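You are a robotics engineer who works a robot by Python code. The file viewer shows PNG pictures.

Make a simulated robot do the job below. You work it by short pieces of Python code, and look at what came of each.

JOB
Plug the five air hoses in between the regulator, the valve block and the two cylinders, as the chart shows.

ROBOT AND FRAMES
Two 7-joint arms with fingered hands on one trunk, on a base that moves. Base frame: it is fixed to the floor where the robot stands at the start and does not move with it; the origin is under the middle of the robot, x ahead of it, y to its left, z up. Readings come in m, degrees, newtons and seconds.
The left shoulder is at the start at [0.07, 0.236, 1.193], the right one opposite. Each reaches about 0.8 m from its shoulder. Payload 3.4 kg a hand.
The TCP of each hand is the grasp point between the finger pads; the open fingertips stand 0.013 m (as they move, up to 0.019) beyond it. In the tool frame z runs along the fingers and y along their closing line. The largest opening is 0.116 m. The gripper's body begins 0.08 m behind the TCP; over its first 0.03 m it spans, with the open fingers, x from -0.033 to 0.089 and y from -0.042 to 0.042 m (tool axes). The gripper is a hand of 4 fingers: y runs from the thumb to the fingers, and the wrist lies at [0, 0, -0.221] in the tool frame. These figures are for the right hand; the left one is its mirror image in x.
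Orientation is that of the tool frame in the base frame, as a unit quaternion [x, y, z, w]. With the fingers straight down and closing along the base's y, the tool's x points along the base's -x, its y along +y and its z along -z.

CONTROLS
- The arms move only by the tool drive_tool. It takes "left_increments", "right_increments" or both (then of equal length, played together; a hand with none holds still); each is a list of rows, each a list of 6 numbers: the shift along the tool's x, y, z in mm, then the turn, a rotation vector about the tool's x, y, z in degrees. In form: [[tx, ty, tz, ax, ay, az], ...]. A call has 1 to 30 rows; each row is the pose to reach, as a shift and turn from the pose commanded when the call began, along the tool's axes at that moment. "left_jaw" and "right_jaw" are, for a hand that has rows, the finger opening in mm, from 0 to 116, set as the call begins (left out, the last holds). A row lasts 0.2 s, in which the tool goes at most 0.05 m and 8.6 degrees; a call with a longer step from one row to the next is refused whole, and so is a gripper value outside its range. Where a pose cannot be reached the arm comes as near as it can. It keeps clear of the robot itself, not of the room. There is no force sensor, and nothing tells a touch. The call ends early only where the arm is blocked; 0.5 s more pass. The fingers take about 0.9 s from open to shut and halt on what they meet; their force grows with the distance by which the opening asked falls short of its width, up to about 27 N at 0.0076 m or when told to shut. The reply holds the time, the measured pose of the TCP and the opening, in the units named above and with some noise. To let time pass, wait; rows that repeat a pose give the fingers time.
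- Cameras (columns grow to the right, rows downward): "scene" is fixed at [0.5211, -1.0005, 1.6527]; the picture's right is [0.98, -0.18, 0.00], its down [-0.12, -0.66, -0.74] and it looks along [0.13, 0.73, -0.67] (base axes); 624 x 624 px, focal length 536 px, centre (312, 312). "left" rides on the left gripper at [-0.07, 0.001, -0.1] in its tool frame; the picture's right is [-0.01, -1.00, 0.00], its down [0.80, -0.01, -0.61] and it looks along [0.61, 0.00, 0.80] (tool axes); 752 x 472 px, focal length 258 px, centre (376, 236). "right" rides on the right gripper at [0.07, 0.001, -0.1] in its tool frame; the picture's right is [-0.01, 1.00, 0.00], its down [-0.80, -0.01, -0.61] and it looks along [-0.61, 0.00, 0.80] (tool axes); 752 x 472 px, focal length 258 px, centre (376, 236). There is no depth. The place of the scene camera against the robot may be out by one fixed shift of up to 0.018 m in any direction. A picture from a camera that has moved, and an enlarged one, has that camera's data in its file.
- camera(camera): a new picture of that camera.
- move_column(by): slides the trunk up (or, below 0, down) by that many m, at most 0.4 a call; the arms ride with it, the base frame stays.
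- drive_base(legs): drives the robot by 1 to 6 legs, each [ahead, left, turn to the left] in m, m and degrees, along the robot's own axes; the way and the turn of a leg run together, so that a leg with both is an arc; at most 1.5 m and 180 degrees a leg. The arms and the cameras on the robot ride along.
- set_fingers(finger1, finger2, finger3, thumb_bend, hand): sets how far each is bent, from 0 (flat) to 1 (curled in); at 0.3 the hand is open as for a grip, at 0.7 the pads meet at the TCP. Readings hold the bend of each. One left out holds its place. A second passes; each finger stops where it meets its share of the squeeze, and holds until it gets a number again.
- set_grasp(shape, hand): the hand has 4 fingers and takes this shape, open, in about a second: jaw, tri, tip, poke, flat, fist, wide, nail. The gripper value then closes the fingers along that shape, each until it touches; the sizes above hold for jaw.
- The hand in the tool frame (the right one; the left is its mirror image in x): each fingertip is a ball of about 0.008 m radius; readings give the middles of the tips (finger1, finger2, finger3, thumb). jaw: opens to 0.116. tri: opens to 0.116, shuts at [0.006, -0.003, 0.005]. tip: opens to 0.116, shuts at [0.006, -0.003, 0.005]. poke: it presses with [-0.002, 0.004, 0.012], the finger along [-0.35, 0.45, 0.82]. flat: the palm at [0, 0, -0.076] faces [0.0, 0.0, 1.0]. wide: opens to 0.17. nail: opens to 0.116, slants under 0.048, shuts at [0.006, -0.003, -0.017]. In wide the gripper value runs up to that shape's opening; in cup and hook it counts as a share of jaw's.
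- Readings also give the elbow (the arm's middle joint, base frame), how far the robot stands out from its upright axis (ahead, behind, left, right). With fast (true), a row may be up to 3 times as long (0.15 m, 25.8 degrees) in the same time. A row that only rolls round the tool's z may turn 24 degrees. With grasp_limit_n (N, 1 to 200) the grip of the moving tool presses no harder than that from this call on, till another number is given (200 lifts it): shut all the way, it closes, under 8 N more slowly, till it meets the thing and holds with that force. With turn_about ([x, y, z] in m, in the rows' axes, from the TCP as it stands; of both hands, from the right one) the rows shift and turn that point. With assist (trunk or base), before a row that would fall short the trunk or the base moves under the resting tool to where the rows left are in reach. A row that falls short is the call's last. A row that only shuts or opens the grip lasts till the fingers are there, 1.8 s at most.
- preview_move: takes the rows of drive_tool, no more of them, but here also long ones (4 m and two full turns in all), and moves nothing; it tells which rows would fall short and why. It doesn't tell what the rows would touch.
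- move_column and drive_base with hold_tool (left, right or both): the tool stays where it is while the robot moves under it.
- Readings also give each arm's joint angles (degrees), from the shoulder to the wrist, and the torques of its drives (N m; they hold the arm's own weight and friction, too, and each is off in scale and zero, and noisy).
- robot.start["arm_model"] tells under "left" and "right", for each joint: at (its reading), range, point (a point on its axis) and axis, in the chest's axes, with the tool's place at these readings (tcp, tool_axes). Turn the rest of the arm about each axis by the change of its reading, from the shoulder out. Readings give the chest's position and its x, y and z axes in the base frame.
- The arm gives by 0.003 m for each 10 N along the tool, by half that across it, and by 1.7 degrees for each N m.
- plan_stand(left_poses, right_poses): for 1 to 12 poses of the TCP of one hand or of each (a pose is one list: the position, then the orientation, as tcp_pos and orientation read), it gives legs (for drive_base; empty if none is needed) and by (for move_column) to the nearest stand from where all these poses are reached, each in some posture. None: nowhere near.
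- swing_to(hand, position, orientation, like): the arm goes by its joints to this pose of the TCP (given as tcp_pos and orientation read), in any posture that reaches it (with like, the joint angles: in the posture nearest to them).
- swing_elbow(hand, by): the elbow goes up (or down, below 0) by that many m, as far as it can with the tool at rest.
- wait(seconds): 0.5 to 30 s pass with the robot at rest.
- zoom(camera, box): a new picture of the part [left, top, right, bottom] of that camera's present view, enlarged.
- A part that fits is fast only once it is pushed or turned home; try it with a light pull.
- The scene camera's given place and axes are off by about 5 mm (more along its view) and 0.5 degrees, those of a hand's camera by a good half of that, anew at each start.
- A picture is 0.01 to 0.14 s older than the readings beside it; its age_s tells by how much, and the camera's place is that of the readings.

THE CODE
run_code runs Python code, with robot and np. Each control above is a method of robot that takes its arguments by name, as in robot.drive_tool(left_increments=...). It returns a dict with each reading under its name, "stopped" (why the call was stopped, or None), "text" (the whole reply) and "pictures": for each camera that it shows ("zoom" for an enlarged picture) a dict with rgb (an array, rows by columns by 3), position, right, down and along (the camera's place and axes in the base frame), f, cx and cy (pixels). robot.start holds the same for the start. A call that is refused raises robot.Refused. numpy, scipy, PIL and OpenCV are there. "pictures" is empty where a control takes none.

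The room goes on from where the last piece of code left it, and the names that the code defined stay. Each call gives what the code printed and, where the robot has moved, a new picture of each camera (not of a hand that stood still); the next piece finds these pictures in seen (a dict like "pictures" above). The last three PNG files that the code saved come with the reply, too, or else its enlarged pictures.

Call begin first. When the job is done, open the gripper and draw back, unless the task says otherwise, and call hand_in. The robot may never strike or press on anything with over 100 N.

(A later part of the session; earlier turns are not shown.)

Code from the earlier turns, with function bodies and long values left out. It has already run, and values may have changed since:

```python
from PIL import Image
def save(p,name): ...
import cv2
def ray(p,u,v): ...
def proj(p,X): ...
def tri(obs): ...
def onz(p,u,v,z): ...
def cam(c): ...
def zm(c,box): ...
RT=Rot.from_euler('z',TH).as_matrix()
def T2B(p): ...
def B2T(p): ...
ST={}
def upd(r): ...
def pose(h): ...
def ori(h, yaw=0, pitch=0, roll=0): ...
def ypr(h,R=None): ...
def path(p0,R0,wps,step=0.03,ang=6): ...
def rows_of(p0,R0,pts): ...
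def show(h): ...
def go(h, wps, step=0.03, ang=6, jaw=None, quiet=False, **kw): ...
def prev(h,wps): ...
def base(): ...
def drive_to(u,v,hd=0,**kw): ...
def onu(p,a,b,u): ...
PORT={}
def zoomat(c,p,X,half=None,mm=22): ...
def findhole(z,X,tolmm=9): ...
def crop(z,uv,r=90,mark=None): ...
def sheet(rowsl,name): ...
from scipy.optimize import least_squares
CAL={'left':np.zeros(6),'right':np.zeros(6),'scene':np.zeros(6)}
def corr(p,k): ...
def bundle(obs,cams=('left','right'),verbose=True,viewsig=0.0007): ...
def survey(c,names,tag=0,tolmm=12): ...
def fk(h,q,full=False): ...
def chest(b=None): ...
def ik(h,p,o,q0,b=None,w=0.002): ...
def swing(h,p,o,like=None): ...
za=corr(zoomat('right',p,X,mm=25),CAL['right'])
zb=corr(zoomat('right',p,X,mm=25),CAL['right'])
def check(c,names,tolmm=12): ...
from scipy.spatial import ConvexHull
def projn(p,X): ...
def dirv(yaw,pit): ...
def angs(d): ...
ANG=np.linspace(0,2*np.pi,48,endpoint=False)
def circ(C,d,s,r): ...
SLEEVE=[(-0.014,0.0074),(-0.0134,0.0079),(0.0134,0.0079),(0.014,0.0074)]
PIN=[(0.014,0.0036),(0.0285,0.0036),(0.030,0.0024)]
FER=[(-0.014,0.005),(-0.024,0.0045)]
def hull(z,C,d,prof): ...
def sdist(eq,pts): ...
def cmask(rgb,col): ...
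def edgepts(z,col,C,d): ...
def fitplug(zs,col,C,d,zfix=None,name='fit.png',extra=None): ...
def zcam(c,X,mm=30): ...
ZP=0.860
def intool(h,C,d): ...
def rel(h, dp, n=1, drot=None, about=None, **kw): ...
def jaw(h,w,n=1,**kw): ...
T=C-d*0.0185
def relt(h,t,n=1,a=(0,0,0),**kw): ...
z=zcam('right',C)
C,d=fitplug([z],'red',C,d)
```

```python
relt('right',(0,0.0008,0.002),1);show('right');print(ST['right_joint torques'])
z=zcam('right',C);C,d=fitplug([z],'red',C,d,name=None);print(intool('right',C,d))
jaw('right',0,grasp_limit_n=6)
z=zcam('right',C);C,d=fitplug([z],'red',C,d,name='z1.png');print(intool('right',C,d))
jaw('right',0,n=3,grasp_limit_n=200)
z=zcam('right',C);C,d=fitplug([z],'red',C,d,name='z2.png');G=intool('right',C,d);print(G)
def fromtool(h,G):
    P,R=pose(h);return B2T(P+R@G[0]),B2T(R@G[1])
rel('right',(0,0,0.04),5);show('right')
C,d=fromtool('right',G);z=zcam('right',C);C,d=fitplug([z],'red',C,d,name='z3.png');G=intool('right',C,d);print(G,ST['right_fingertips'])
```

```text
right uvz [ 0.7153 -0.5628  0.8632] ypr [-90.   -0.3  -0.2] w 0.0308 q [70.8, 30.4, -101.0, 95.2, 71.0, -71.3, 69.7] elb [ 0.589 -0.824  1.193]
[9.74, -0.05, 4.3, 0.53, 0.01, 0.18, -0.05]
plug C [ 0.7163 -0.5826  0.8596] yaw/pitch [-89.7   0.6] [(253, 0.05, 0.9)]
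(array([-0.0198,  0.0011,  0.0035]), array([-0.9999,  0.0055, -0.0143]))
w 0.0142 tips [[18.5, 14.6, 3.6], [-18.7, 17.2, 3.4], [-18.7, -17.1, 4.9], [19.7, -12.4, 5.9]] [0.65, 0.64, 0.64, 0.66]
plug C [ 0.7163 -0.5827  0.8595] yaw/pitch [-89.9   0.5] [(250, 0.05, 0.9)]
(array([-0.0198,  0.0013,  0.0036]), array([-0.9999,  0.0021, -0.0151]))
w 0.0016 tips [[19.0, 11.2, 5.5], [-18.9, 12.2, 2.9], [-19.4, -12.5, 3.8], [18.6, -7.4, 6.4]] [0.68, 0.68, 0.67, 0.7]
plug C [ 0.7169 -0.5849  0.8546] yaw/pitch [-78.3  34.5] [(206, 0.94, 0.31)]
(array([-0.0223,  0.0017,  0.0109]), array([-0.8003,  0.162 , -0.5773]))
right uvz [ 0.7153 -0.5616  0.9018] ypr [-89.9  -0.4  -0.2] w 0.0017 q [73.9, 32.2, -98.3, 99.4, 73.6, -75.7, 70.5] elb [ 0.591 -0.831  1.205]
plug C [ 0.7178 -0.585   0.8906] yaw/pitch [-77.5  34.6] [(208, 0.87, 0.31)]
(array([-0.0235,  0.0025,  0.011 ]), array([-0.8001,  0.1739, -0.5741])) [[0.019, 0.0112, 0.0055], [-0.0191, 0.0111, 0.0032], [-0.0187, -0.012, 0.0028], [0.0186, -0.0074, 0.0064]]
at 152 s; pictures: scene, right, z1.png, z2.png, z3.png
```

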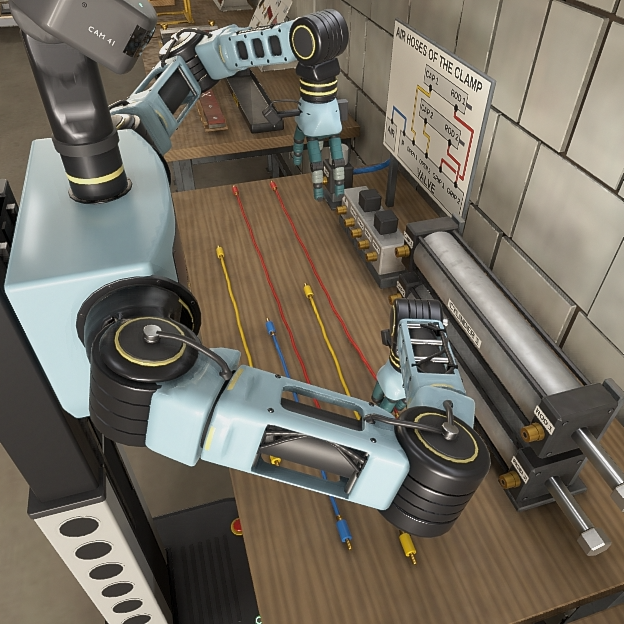

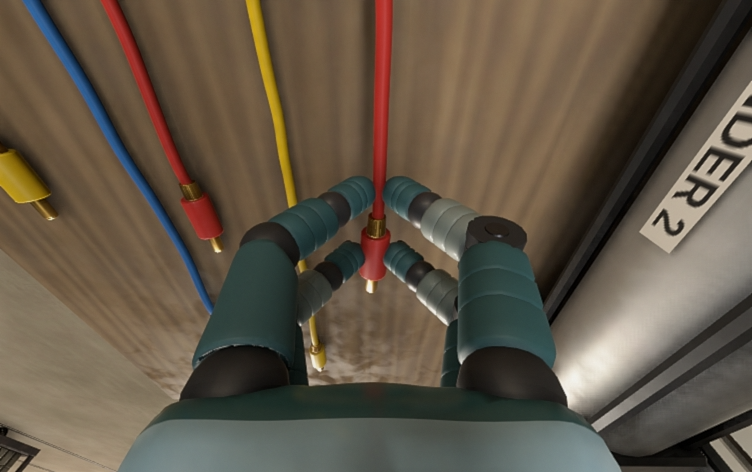

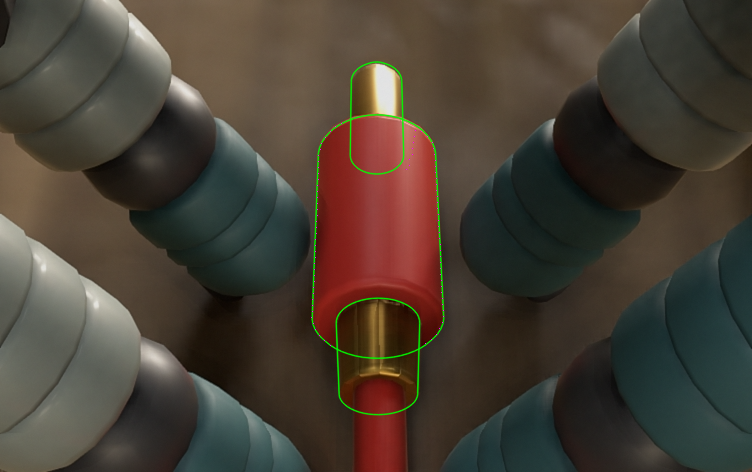

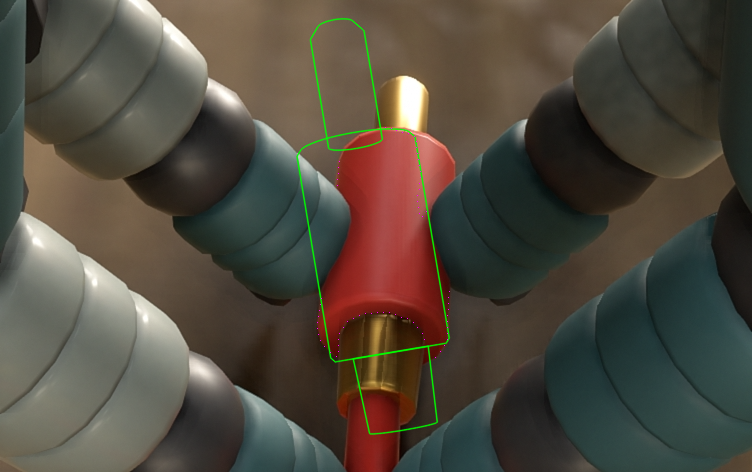

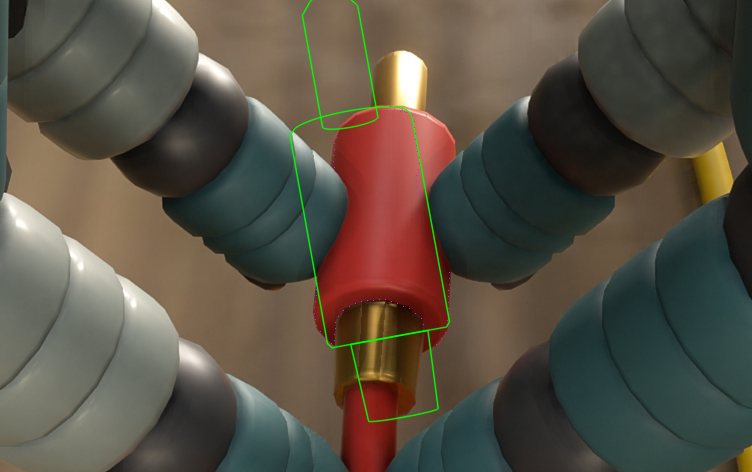

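```python
from scipy.ndimage import map_coordinates
def cmask(rgb,col):
    im=cv2.GaussianBlur(rgb.astype(np.float32),(0,0),0.8);R,G,B=im[...,0],im[...,1],im[...,2]
    if col=='red': m=((R-np.maximum(G,B))/(R+15)>0.26)&(G-B<0.24*(R-B))
    elif col=='blue': m=((B-R)/(B+15)>0.25)&((B-G)>0.25*(B-R))
    else: m=((np.minimum(R,G)-B)/(R+15)>0.4)&(G/(R+1)>0.74)
    teal=(G>R*1.08)&((B-G)<0.22*(B-R)+2)
    return m,teal
def samples(z,C,d,teal):
    out=[];H,W=teal.shape
    s=z['f']/((T2B(C)-z['position'])@z['along'])/1000
    hs=[hull(z,C,d,p) for p in (PIN,SLEEVE,FER+[(-0.036,0.003)])]
    for k,prof in enumerate((PIN,SLEEVE,FER)):
        hv,_=hull(z,C,d,prof);hv2=np.vstack([hv,hv[:1]]);L=np.concatenate([[0],np.cumsum(np.linalg.norm(np.diff(hv2,axis=0),axis=1))])
        t=np.arange(0,L[-1],0.45*s);P=np.stack([np.interp(t,L,hv2[:,0]),np.interp(t,L,hv2[:,1])],1)
        eq=hull(z,C,d,prof)[1];N=eq[(P@eq[:,:2].T+eq[:,2]).argmax(1),:2]
        ok=(P[:,0]>12)&(P[:,1]>12)&(P[:,0]<W-12)&(P[:,1]<H-12)
        for j in range(3):
            if j!=k: ok&=sdist(hs[j][1],P)>0.4*s
        if k==2:
            ax=projn(z,np.array([T2B(C),T2B(C+d*0.01)]));ax=ax[1]-ax[0];ax/=np.linalg.norm(ax)
            ok=(P[:,0]>12)&(P[:,1]>12)&(P[:,0]<W-12)&(P[:,1]<H-12)&(sdist(hs[1][1],P)>0.4*s)&(np.abs(N@ax)<0.3)
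        P,N=P[ok],N[ok]
        ok=teal[P[:,1].astype(int),P[:,0].astype(int)]==0
        out.append((P[ok],N[ok]))
    return out,s
def fit2(zs,col,C,d,name='fit.png',extra=None,wins=(1.6,1.0,0.6,0.45),pri=0.01,verbose=True):
    x=np.concatenate([np.array(C)*1000,angs(d)]);x0=x.copy();pre=[]
    for z in zs:
        m,teal=cmask(z['rgb'],col)
        td=cv2.dilate(cv2.morphologyEx(teal.astype(np.uint8),cv2.MORPH_OPEN,np.ones((3,3),np.uint8)),np.ones((9,9),np.uint8))
        pre.append((cv2.GaussianBlur(np.sqrt(z['rgb'].astype(np.float32))*16,(0,0),1.0),td))
    for w in wins:
        C=x[:3]/1000;d=dirv(*x[3:]);E=[]
        for z,(im,td) in zip(zs,pre):
            sm,s=samples(z,C,d,td);e=[]
            for P,N in sm:
                if len(P)==0: e.append(P);continue
                t=np.arange(-w*s-1,w*s+1.01,0.5);Q=P[:,None,:]+N[:,None,:]*t[None,:,None]
                V=np.stack([map_coordinates(im[...,c],[Q[...,1]-0.5,Q[...,0]-0.5],order=1,mode='nearest') for c in range(3)],-1)
                dV=V[:,4:]-V[:,:-4];g=np.linalg.norm(dV-0.55*dV.mean(-1,keepdims=True),axis=-1)
                i=g.argmax(1);ok=(g.max(1)>4)&(i>0)&(i<g.shape[1]-1)
                e.append((P+N*t[2:-2][i][:,None])[ok])
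            E.append((e,s))
        def f(x):
            C=x[:3]/1000;d=dirv(*x[3:]);r=[]
            for z,(e,s) in zip(zs,E):
                for pts,prof in zip(e,(PIN,SLEEVE,FER)):
                    if len(pts): r.append(sdist(hull(z,C,d,prof)[1],pts)/s)
            r.append((x-x0)*pri);return np.concatenate(r)
        x=least_squares(f,x,loss='cauchy',f_scale=w*0.3).x
    C=x[:3]/1000;d=dirv(*x[3:]);ims=[];q=[]
    for z,(e,s) in zip(zs,E):
        im=np.ascontiguousarray(z['rgb']).copy();r=[]
        for pts,prof in zip(e,(PIN,SLEEVE,FER)):
            cv2.polylines(im,[np.round((hull(z,C,d,prof)[0]-0.5)*16).astype(np.int32)],True,(0,255,0),1,cv2.LINE_AA,4)
            if len(pts): r+=list(np.abs(sdist(hull(z,C,d,prof)[1],pts)/s))
        q.append((len(r),round(float(np.median(r)),2) if r else None))
        if extra is not None:
            cv2.drawMarker(im,tuple(int(a) for a in proj(z,T2B(extra))),(0,255,255),cv2.MARKER_CROSS,12,1)
        ims.append(im[::-1,::-1] if im.shape[0]==472 else cv2.resize(im,(472,472)))
    if name: Image.fromarray(np.hstack(ims)).save(name)
    if verbose: print('plug C',C,'yaw/pitch',x[3:].round(1),q)
    return C,d
PIN=[(0.014,0.0036),(0.0280,0.0036),(0.0292,0.0030),(0.030,0.0018)]
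def aim(h,target,campos_dir,dist):
    # TCP pose so that the camera looks at target from azimuth/elevation; target appears between the fingers
    yaw,el=campos_dir; pitch=90-el-37.4
    R=RT.T@ori(h,yaw,pitch,0); cp=np.array(target)-dirv(yaw,-el)*dist
    off=np.array([0.07 if h=='right' else -0.07,0,-0.1])
    return cp-R@off,(yaw,pitch,0)
print(aim('left',(0.79,-0.729,0.905),(-65,15),0.3))
go('right',[((0.715,-0.62,0.92),(-70,0,0)),((0.72,-0.69,0.92),(-35,0,10)),((0.72,-0.729,0.915),(0,0,25))],step=0.015,ang=4)
G0=(np.array([-0.019,0,0.004]),np.array([-1,-0.07,0]))
go('left',[((0.66,-0.35,1.08),(-35,15,0)),((0.69,-0.53,0.96),(-65,30,0))])
C,d=fromtool('right',G0);zs=[zcam('right',C),zcam('left',C)]
C,d=fit2(zs,'red',C,d);G=intool('right',C,d);print(G,ST['right_fingertips'])
```

```text
(array([ 0.7168, -0.5719,  0.9461]), (-65, 37.6, 0))
right uvz [ 0.7204 -0.7307  0.9154] ypr [ 0.2 -0.1 24.9] w 0.0008 q [72.0, 69.4, -97.1, 100.4, 103.8, -56.1, -68.4] elb [ 0.47  -0.953  1.237]
left uvz [ 0.688  -0.5293  0.9607] ypr [-65.1  29.9  -0.1] w 0.1158 q [76.0, 27.9, -100.4, 112.9, 57.6, -52.4, -61.6] elb [ 0.598 -0.135  1.217]
plug C [ 0.7395 -0.7294  0.9112] yaw/pitch [-0.6 -2.2] [(53, 0.1), (72, 0.09)]
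(array([-0.0188, -0.0003,  0.0047]), array([-0.9993, -0.0272,  0.0264])) [[0.0189, 0.0119, 0.0059], [-0.0191, 0.0119, 0.0036], [-0.0188, -0.0127, 0.0036], [0.0183, -0.007, 0.0064]]
at 162 s; pictures: scene, right, left, fit.png
```

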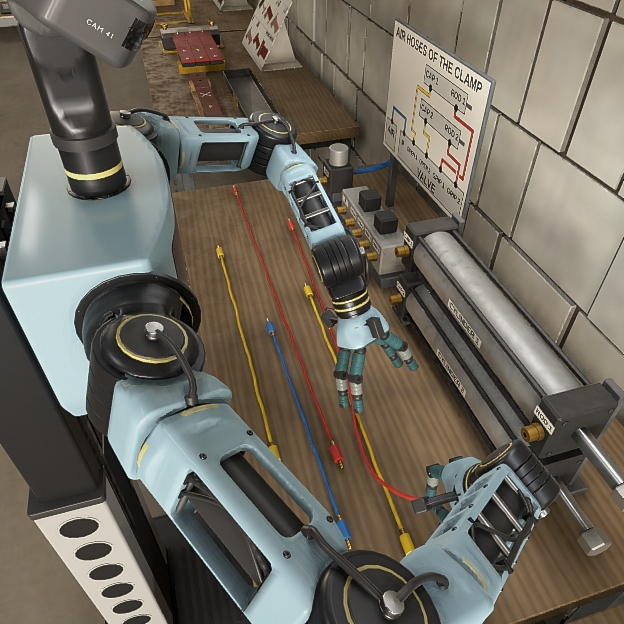

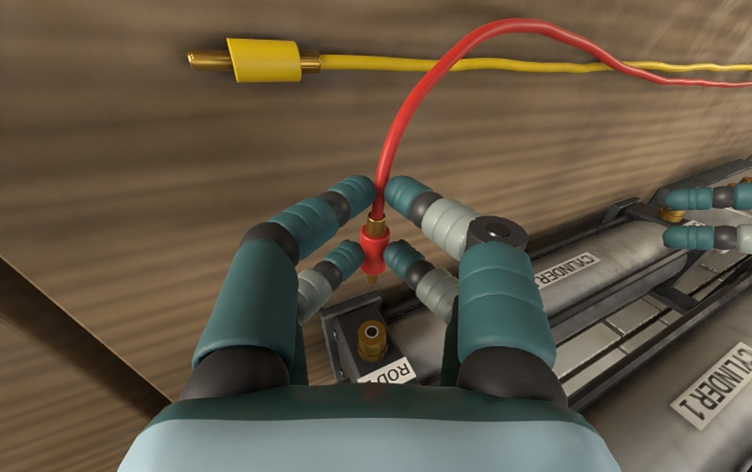

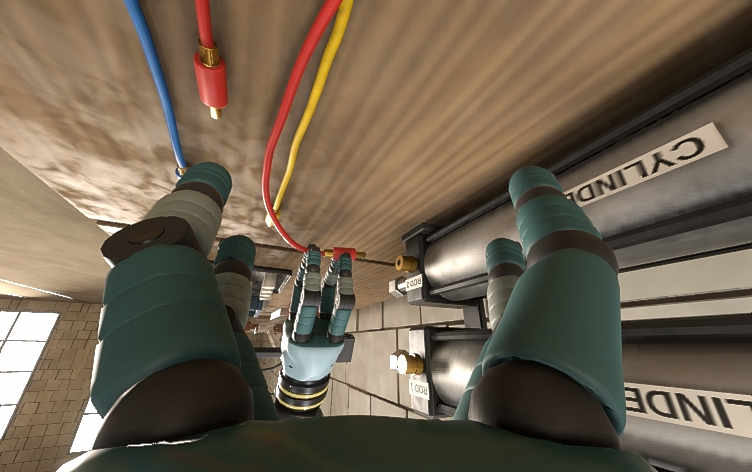

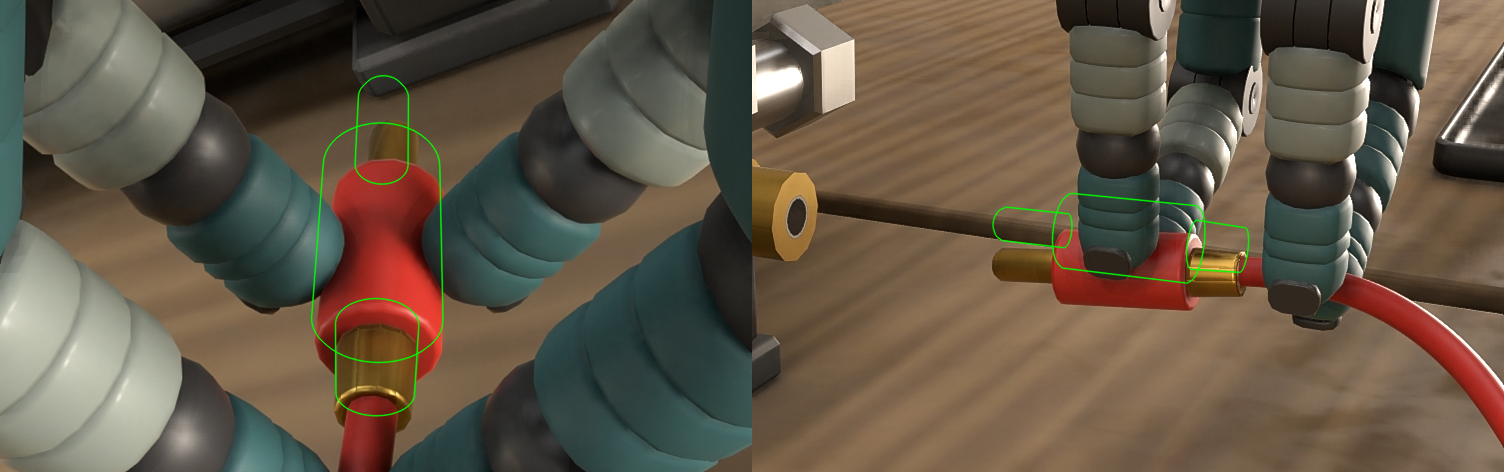

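```python
def fit1(zs,col,C,d):
    x=np.concatenate([np.array(C)*1000,angs(d)]);x0=x.copy()
    for it,fs in enumerate((2.0,0.8,0.4)):
        C=x[:3]/1000;d=dirv(*x[3:]);E=[]
        for z in zs:
            pts=edgepts(z,col,C,d);s=z['f']/((T2B(C)-z['position'])@z['along'])/1000
            if it>0 and len(pts):
                for prof in (PIN,FER+[(-0.034,0.004)]):
                    pts=pts[sdist(hull(z,C,d,prof)[1],pts)>1.0*s]
            E.append((pts[::3],s))
        def f(x):
            C=x[:3]/1000;d=dirv(*x[3:]);r=[]
            for z,(pts,s) in zip(zs,E):
                if len(pts):
                    e=(sdist(hull(z,C,d,SLEEVE)[1],pts)+0.5)/s
                    r.append(np.where(e>0,e,-0.5*fs*np.sqrt(np.log1p((e/(0.5*fs))**2))*0.6))
            r.append((x-x0)*np.array([.1,.1,.1,.15,.15]))
            return np.concatenate(r)
        x=least_squares(f,x,loss='soft_l1',f_scale=fs).x
    return x[:3]/1000,dirv(*x[3:])
def fit(zs,col,C,d,**kw):
    zs=[z for z in zs if z is not None]
    C,d=fit1(zs,col,C,d);return fit2(zs,col,C,d,**kw)
C,d=fromtool('right',G0)
C,d=fit(zs,'red',C,d);G=intool('right',C,d);print(G)
```

```text
plug C [ 0.7387 -0.7272  0.9051] yaw/pitch [-0.9 -6.7] [(89, 0.08), (189, 0.04)]
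(array([-0.0181, -0.0008,  0.0112]), array([-0.9933, -0.0649,  0.0957]))
at 162 s; pictures: fit.png
```

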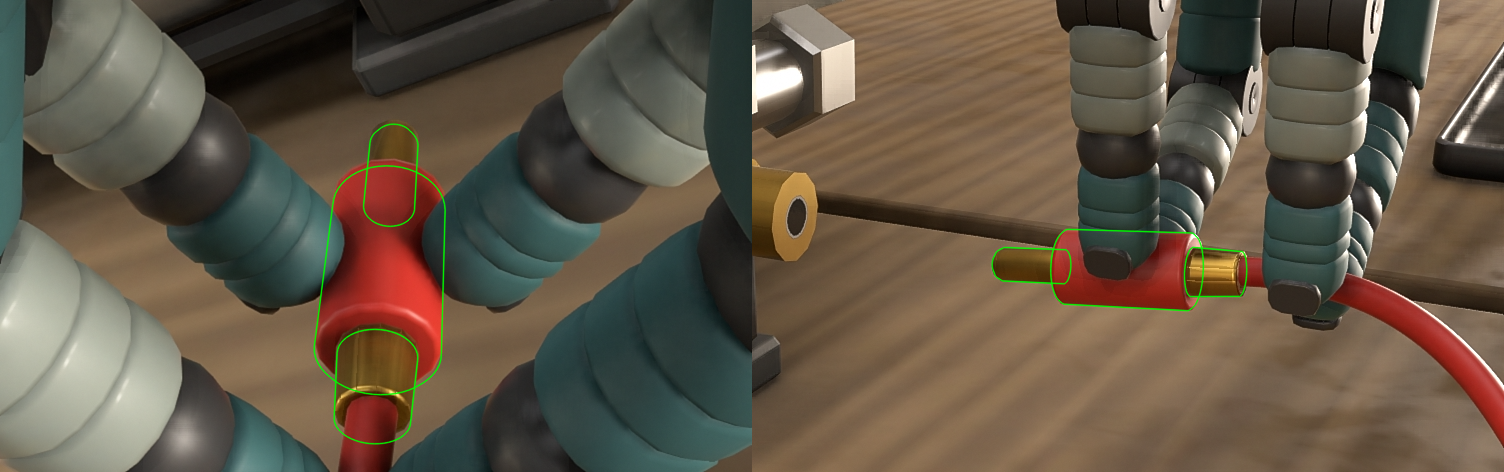

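```python
upd(robot.wait(seconds=1.0))
C,d=fromtool('right',G);zs=[zcam('right',C),zcam('left',C)]
C,d=fit(zs,'red',C,d);G=intool('right',C,d);print(G,ST['right_fingertips'],ST['time_s'])
```

```text
plug C [ 0.7386 -0.728   0.9055] yaw/pitch [-0.9 -6.7] [(125, 0.07), (196, 0.05)]
(array([-0.0181, -0.0012,  0.0103]), array([-0.9931, -0.0677,  0.0958])) [[0.0189, 0.0119, 0.0059], [-0.0191, 0.0119, 0.0036], [-0.0188, -0.0127, 0.0036], [0.0183, -0.007, 0.0064]] 163.0
at 163 s; pictures: scene, fit.png
```

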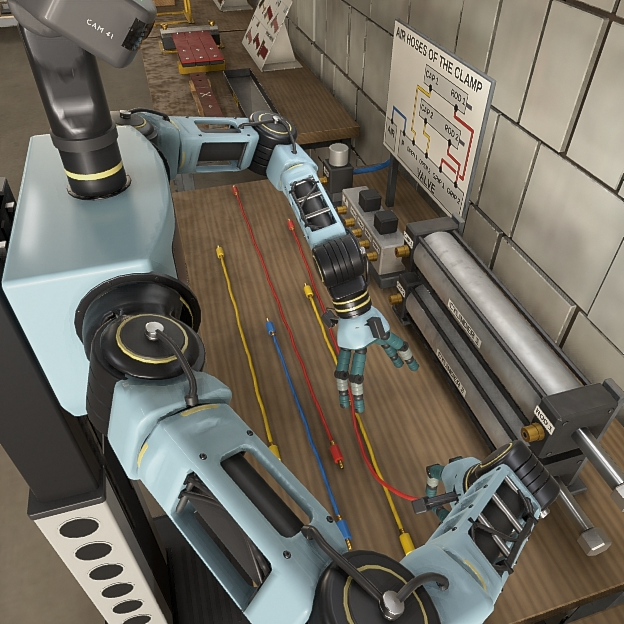

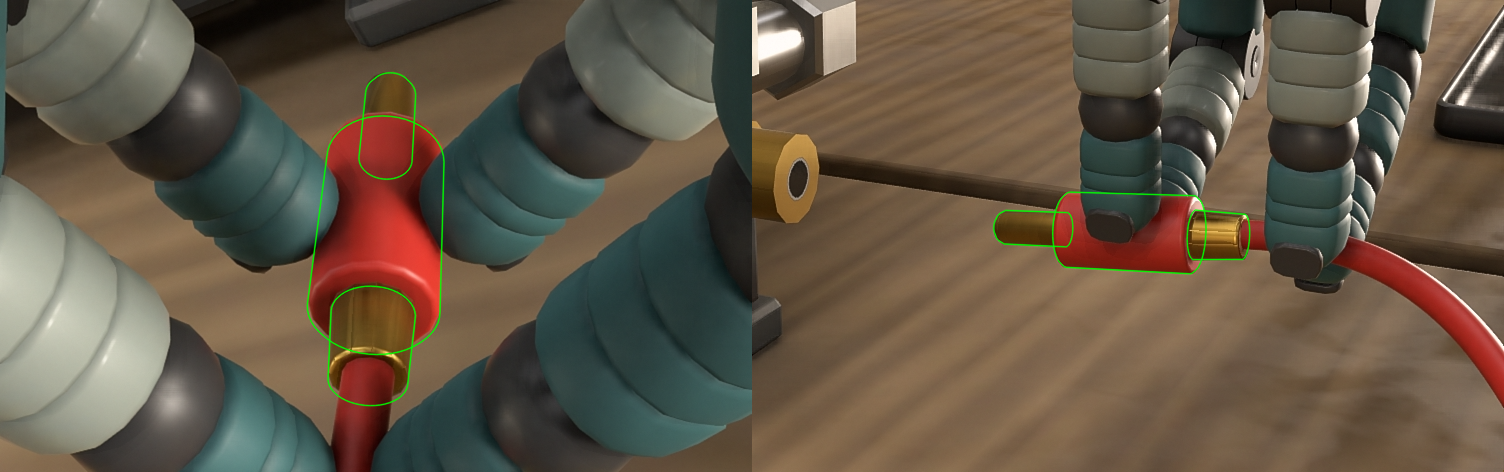

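```python
AX=dirv(0.32,0)
GR={}
SH={}
def look(h,port,col,cams=None,name='fit.png',mm=30,verbose=True):
    cams=cams or [h,'left' if h=='right' else 'right']
    C,d=fromtool(h,GR[h]);H=PORT[port];zs=[]
    mid=C+d*0.008 if np.linalg.norm(H-C)>0.06 else (C+d*0.008)*0.75+H*0.25
    for c in cams:
        z=zcam(c,mid,mm=mm)
        if z is None: continue
        gap=(H-(C+d*0.03))@AX
        b=findhole(z,H,4) if gap>0.003 else None
        if b is None and gap>0.003 and np.linalg.norm(H-C)>0.06:
            z2=zcam(c,H,mm=20)
            if z2 is not None:
                b2=findhole(z2,H,4)
                if b2 is not None:
                    o,r=ray(z2,b2[1]+.5,b2[2]+.5);X=T2B(H);SH[c]=(X-(o+r*((X-o)@r)),np.array(z['position']))
        if b is not None:
            o,r=ray(z,b[1]+.5,b[2]+.5);X=T2B(H);SH[c]=(X-(o+r*((X-o)@r)),np.array(z['position']))
        if c in SH and np.linalg.norm(SH[c][1]-z['position'])<(0.0006 if c==h else 0.004):
            z['position']=z['position']+SH[c][0]
            if verbose: print('  ',c,'shift',(SH[c][0]*1000).round(1),end='')
        zs.append(z)
    C,d=fit1(zs,col,C,d)
    C,d=fit2(zs,col,C,d,name=None,wins=(1.6,1.2,1.0),verbose=False)
    C,d=fit2(zs,col,C,d,name=name,extra=H,wins=(1.0,0.8,0.6,0.45),verbose=verbose)
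    GR[h]=intool(h,C,d);tip=C+d*0.03
    print('  tip-hole mm',((tip-H)*1000).round(1),'ang',np.round(angs(d),1),'grip',(GR[h][0]*1000).round(1),GR[h][1].round(3))
    return C,d
def align(h,port,C,d,gap,rot=True,off=(0,0,0)):
    tip=C+d*0.03;dp=PORT[port]-AX*gap+np.array(off)-tip
    ax=np.cross(d,AX);a=np.degrees(np.arcsin(np.linalg.norm(ax)))
    drot=ax/np.linalg.norm(ax)*a if (rot and a>0.8) else np.zeros(3)
    n=int(max(1,np.ceil(np.linalg.norm(dp)/0.008),np.ceil(np.linalg.norm(drot)/3)))
    return rel(h,dp,n,drot,about=tip)
GR['right']=G
C,d=look('right','ROD2','red');align('right','ROD2',C,d,0.025);show('right')
C,d=look('right','ROD2','red',name='z1.png');align('right','ROD2',C,d,0.012);show('right')
C,d=look('right','ROD2','red')
```

```text
right shift [0.  0.5 0.3]   left shift [ 1.1  0.9 -0.2]plug C [ 0.7398 -0.7272  0.9052] yaw/pitch [-0.9 -6.8] [(134, 0.05), (197, 0.04)]
  tip-hole mm [-50.2   1.5  -3.4] ang [-0.9 -6.8] grip [-19.3  -0.7  10.9] [-0.993 -0.067  0.097]
right uvz [ 0.7426 -0.7323  0.9134] ypr [ 1.2  6.6 25. ] w 0.0007 q [70.4, 68.9, -96.4, 99.3, 101.2, -50.1, -71.5] elb [ 0.474 -0.953  1.236]
   right shift [0.1 0.3 0.4]   left shift [ 1.1  0.9 -0.2]plug C [ 0.7635 -0.7289  0.9067] yaw/pitch [0.2 0. ] [(115, 0.08), (192, 0.03)]
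  tip-hole mm [-26.2   0.5   1.6] ang [0.2 0. ] grip [-20.1  -1.1   9.5] [-0.993 -0.063  0.097]
right uvz [ 0.7577 -0.7309  0.9117] ypr [ 1.2  6.5 24.9] w 0.0007 q [70.3, 66.4, -95.6, 95.6, 102.5, -51.1, -72.9] elb [ 0.484 -0.95   1.232]
   right shift [-0.6 -0.3 -1.1]   left shift [ 1.1  0.9 -0.2]plug C [ 0.7779 -0.7283  0.9056] yaw/pitch [ 0.  -0.2] [(123, 0.08), (187, 0.02)]
  tip-hole mm [-11.8   0.9   0.4] ang [ 0.  -0.2] grip [-19.4  -1.5   8.5] [-0.993 -0.068  0.097]
at 166 s; pictures: scene, right, z1.png, fit.png
```

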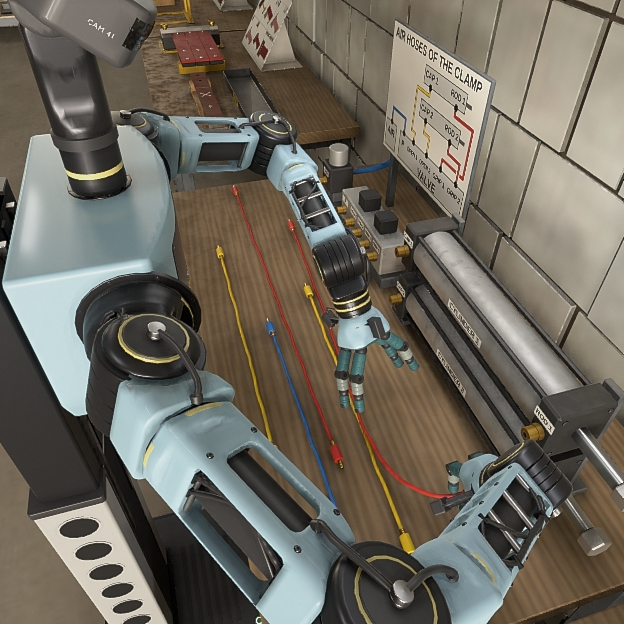

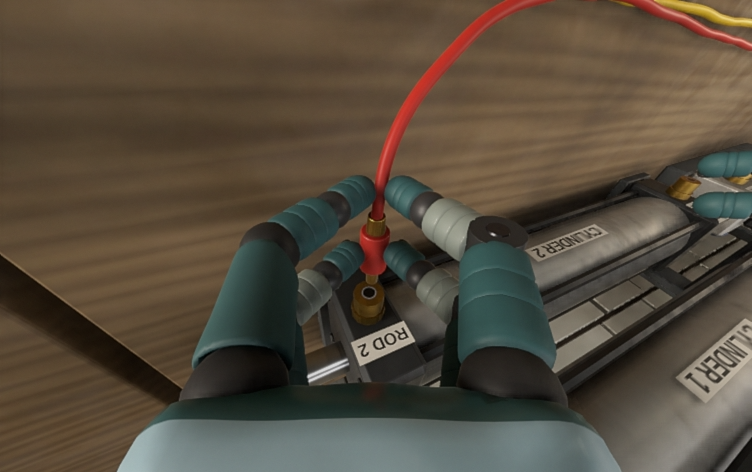

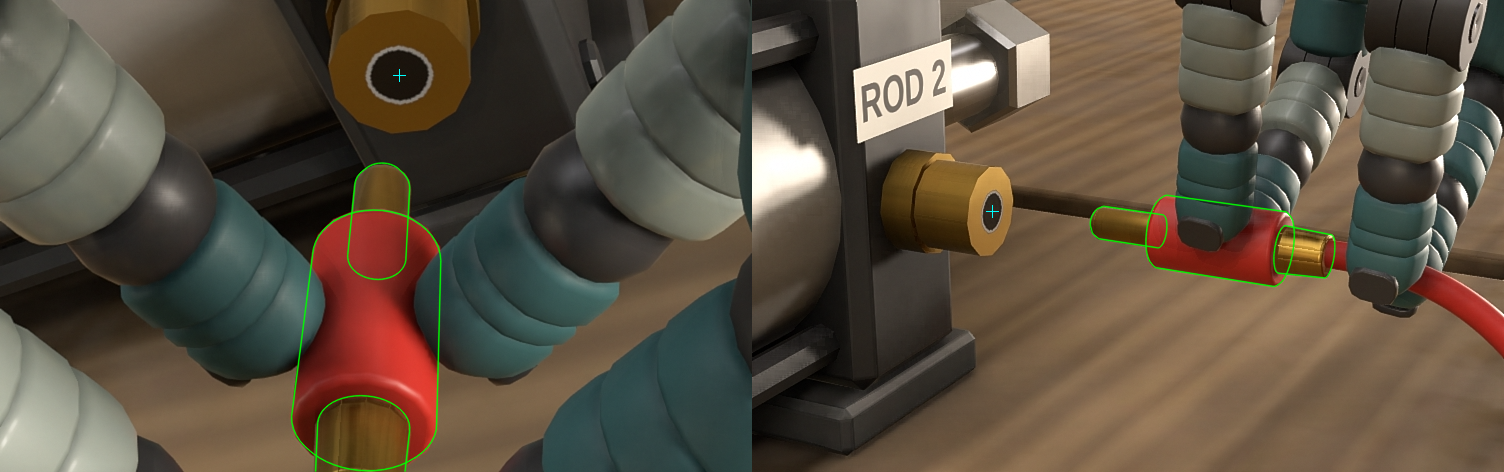

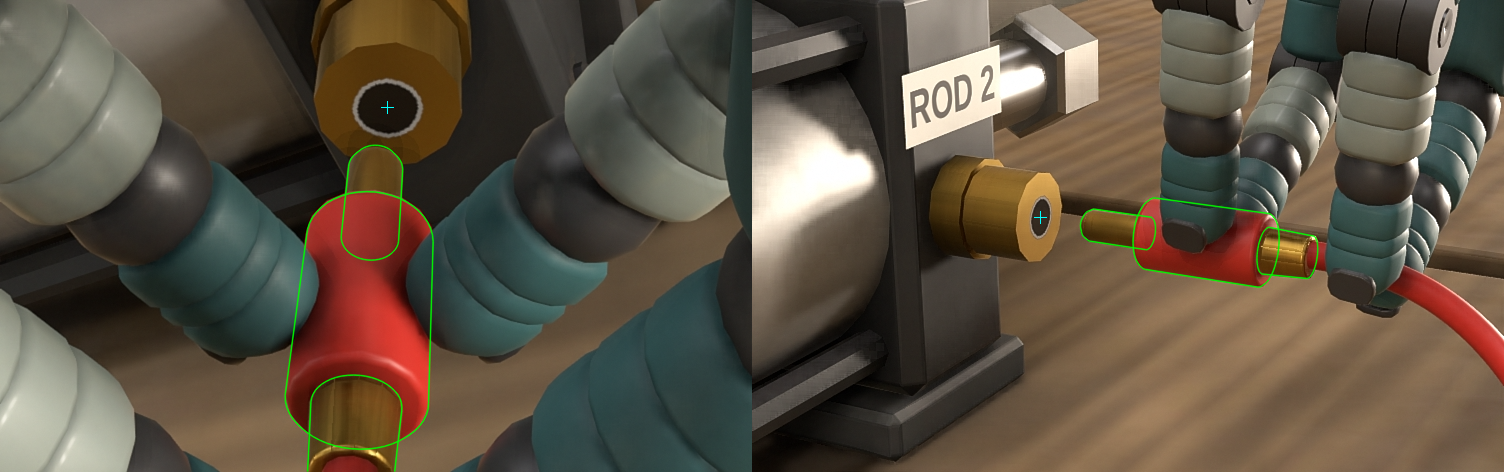

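```python
def tq(h): print('   tq',ST[h+'_joint torques'],'tcp',B2T(ST[h+'_tcp_pos']),'w',ST[h+'_width'])
align('right','ROD2',C,d,0.003);tq('right')
C,d=look('right','ROD2','red',name='z1.png')
e=(C+d*0.03-PORT['ROD2'])
if np.hypot(e[1],e[2])<0.0012:
    align('right','ROD2',C,d,-0.005,rot=False);tq('right')
    C,d=look('right','ROD2','red')
save(zm('left',[270,220,500,420]),'z2.png')
```

```text
tq [10.22, 2.68, 5.61, 0.32, 0.15, 0.24, 0.02] tcp [ 0.7673 -0.7345  0.9129] w 0.0007
   left shift [ 1.1  0.9 -0.2]plug C [ 0.7868 -0.7286  0.9061] yaw/pitch [-0.  -0.3] [(102, 0.17), (184, 0.03)]
  tip-hole mm [-3.   0.6  0.8] ang [-0.  -0.3] grip [-18.7   1.1  10.4] [-0.993 -0.069  0.097]
   tq [10.32, 3.04, 5.75, -0.19, 0.07, 0.74, 0.02] tcp [ 0.7751 -0.7349  0.9117] w 0.0007
   left shift [ 1.1  0.9 -0.2]plug C [ 0.7941 -0.729   0.9049] yaw/pitch [1.2 0.9] [(82, 0.13), (158, 0.01)]
  tip-hole mm [4.4 0.8 0.2] ang [1.2 0.9] grip [-18.3   1.2  10.4] [-0.995 -0.043  0.088]
at 168 s; pictures: scene, right, z1.png, fit.png, z2.png
```

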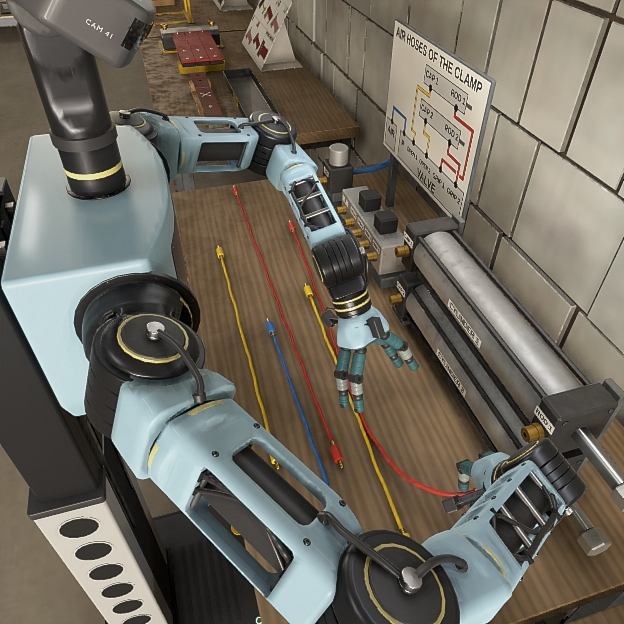

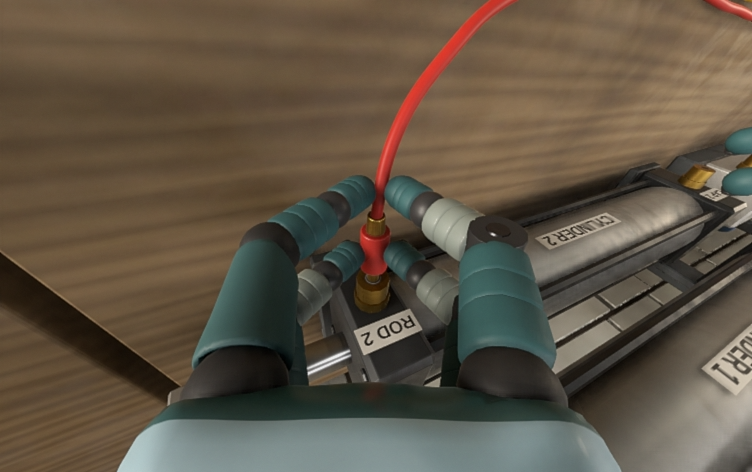

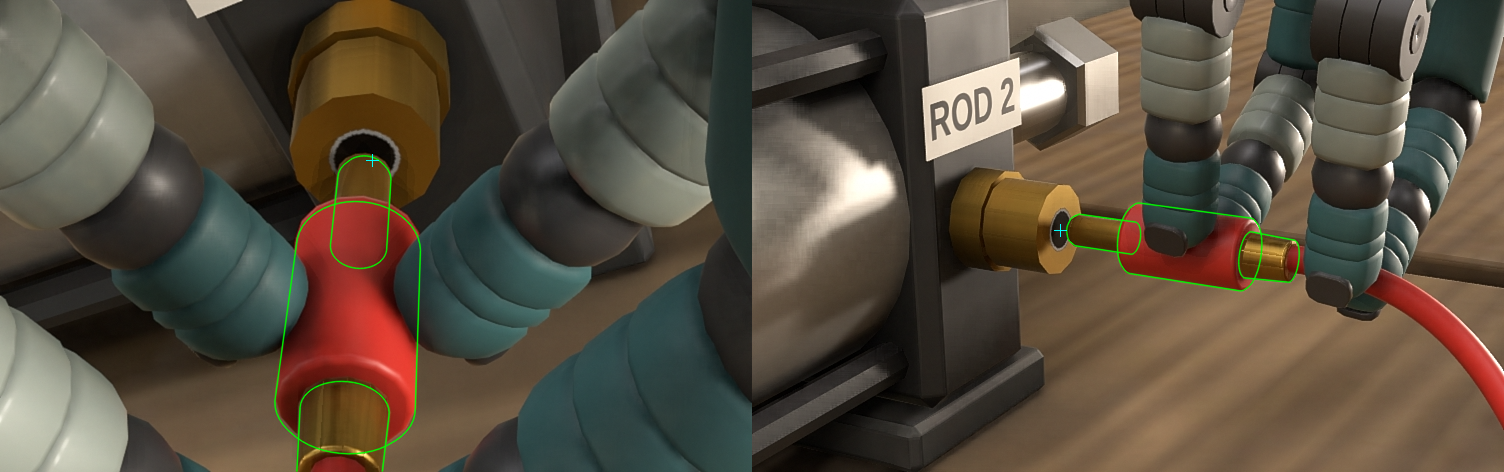

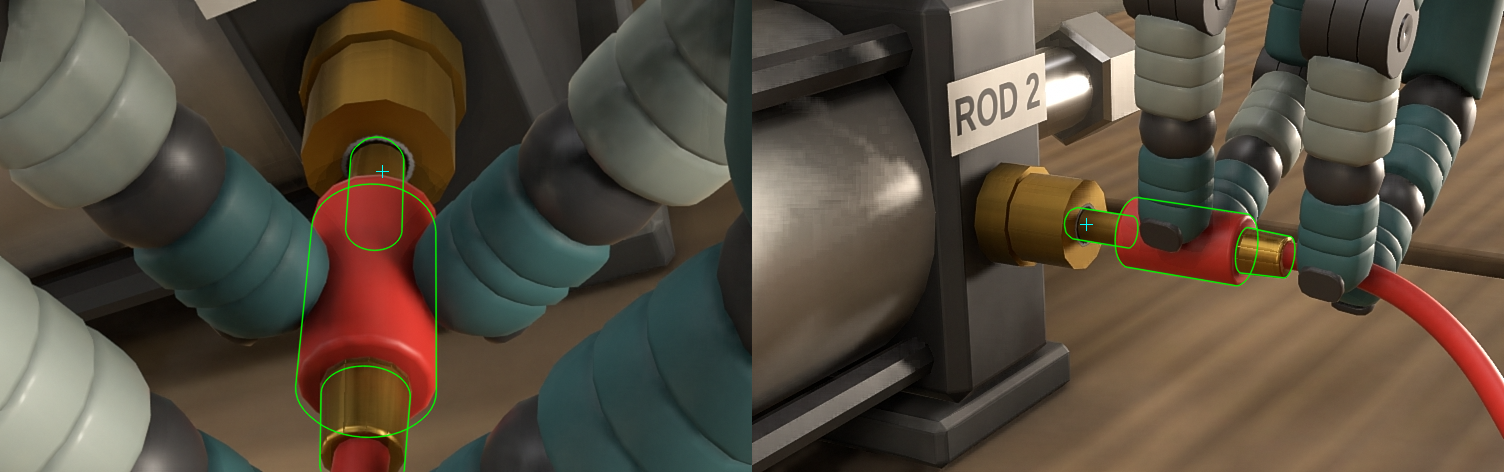

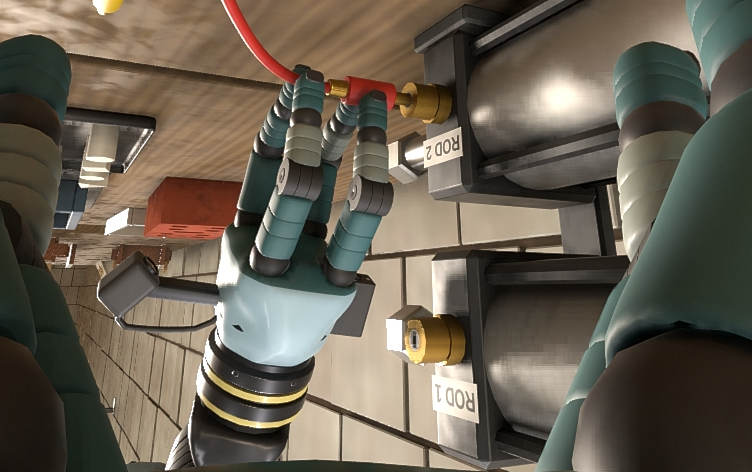

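```python
for i in range(3):
    rel('right',AX*0.004,2);tq('right')
    C,d=look('right','ROD2','red',name='z%d.png'%(i+1),verbose=False)
```

```text
tq [11.39, 2.93, 6.85, -0.66, -0.05, 1.76, -0.02] tcp [ 0.7762 -0.734   0.9107] w 0.0007
  tip-hole mm [ 6.4  0.2 -0.1] ang [1.5 1.5] grip [-19.2  -0.3   9.4] [-0.996 -0.034  0.081]
   tq [12.31, 2.22, 7.09, -0.56, -0.02, 1.96, -0.01] tcp [ 0.7811 -0.7326  0.912 ] w 0.0007
  tip-hole mm [11.5  0.8  0.6] ang [0.7 1.1] grip [-19.3  -0.8   9.7] [-0.996 -0.049  0.081]
   tq [13.5, 2.98, 8.46, -0.91, -0.28, 3.82, -0.08] tcp [ 0.7837 -0.7336  0.9116] w 0.0007
  tip-hole mm [11.3  0.9 -0.6] ang [0.3 0.4] grip [-16.6   0.4  10.3] [-0.994 -0.064  0.086]
at 170 s; pictures: scene, right, z1.png, z2.png, z3.png
```

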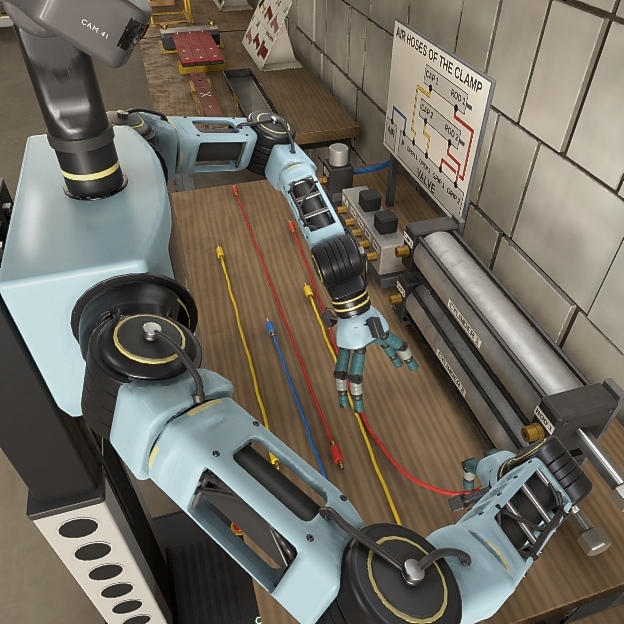

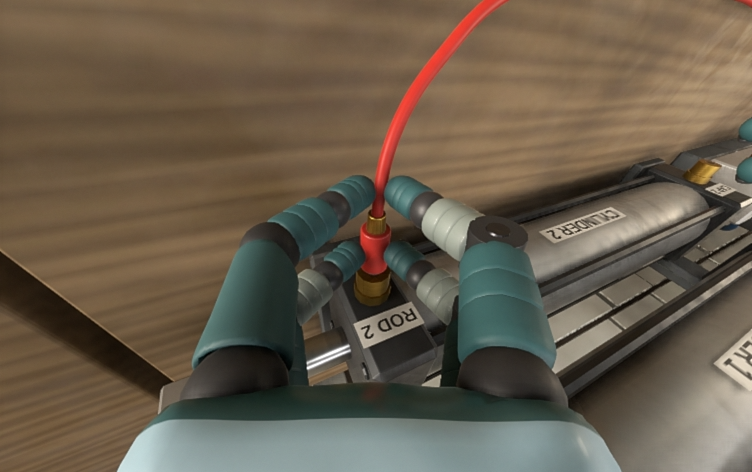

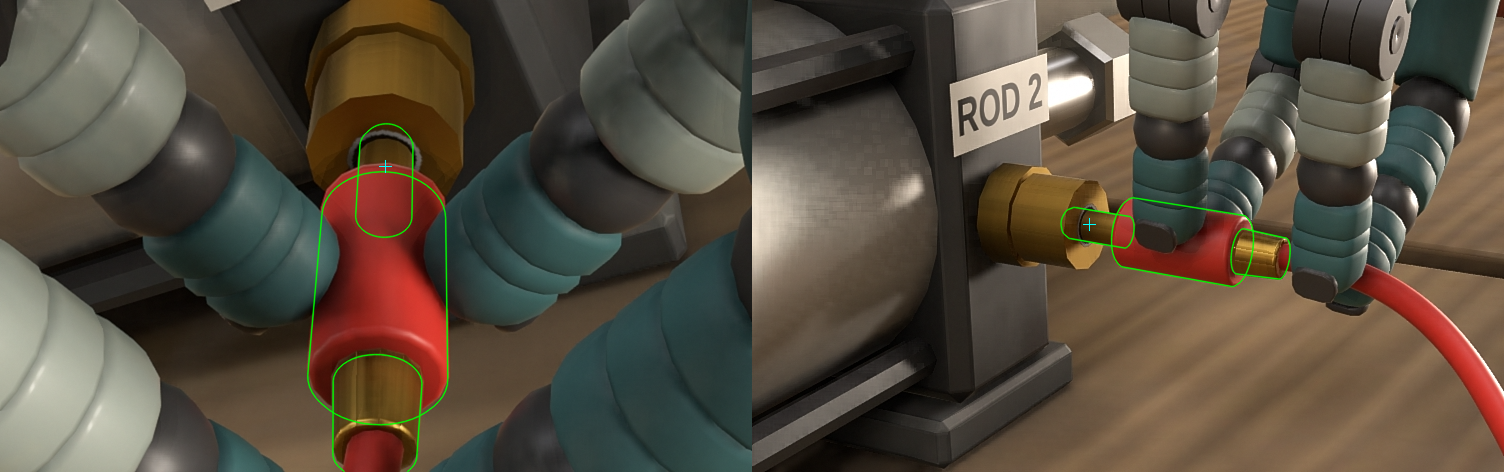

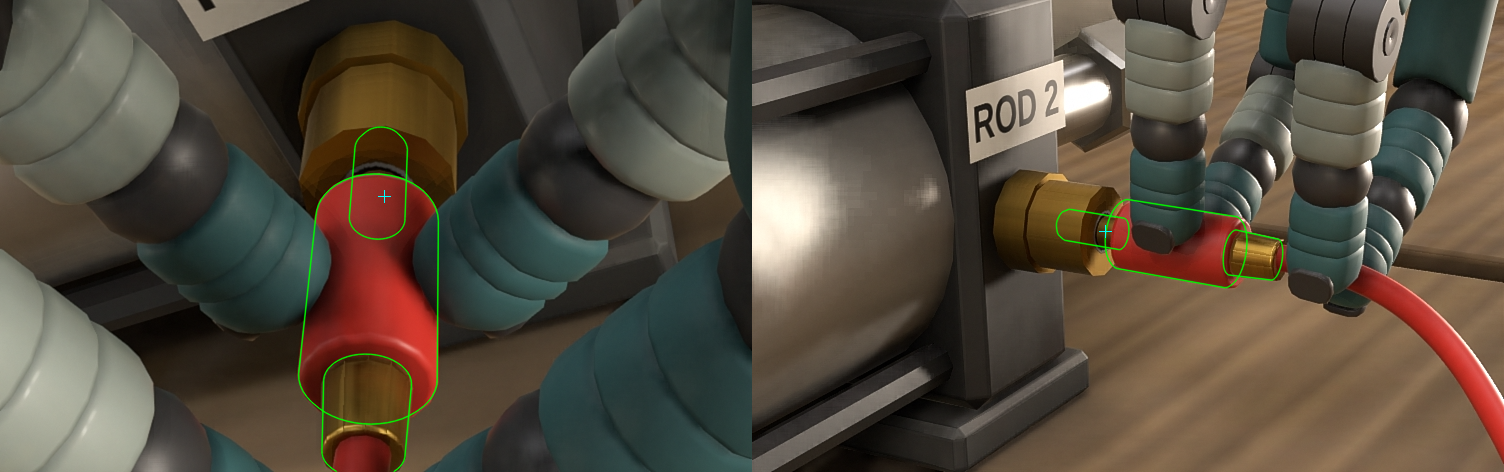

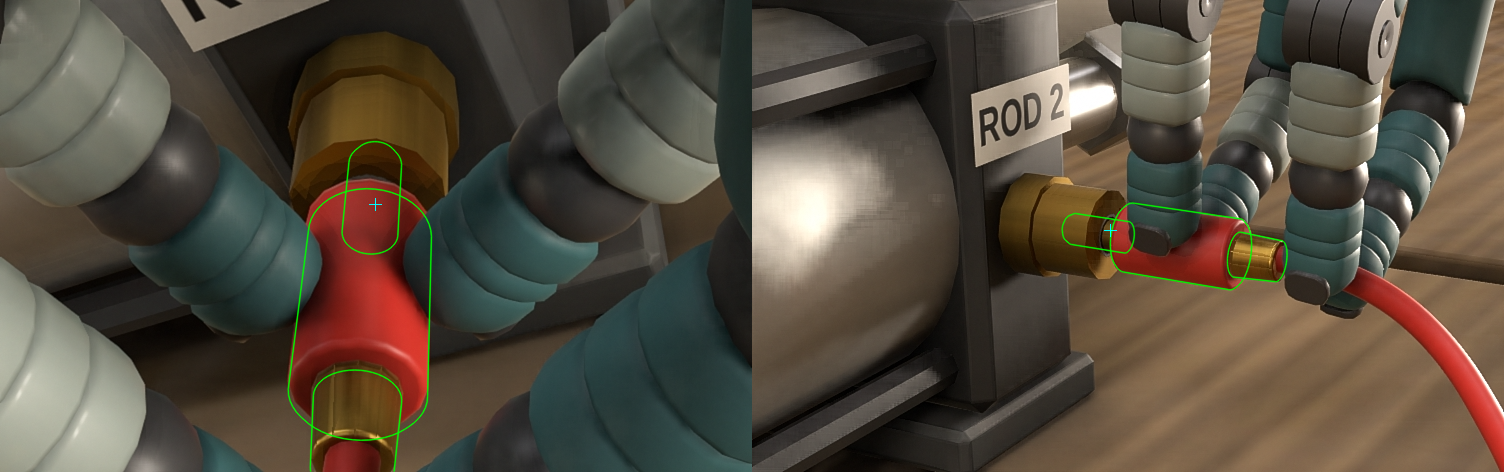

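```python
for i in range(2):
    rel('right',AX*0.0025,1);tq('right')
    C,d=look('right','ROD2','red',name='z%d.png'%(i+1),verbose=False)
    if (C+d*0.03-PORT['ROD2'])@AX>0.0148: break
```

```text
tq [15.17, 2.23, 9.09, -1.71, -0.39, 4.4, -0.03] tcp [ 0.7835 -0.7341  0.911 ] w 0.0008
  tip-hole mm [12.   1.  -0.7] ang [1.2 0.8] grip [-17.5   0.5  10.2] [-0.995 -0.046  0.086]
   tq [14.36, 3.17, 8.21, -1.15, -0.45, 4.18, 0.03] tcp [ 0.788  -0.7337  0.9108] w 0.0008
  tip-hole mm [17.1 -0.6 -1. ] ang [0.1 0.9] grip [-18.   -0.9   9.8] [-0.995 -0.063  0.076]
at 171 s; pictures: scene, right, z1.png, z2.png
```

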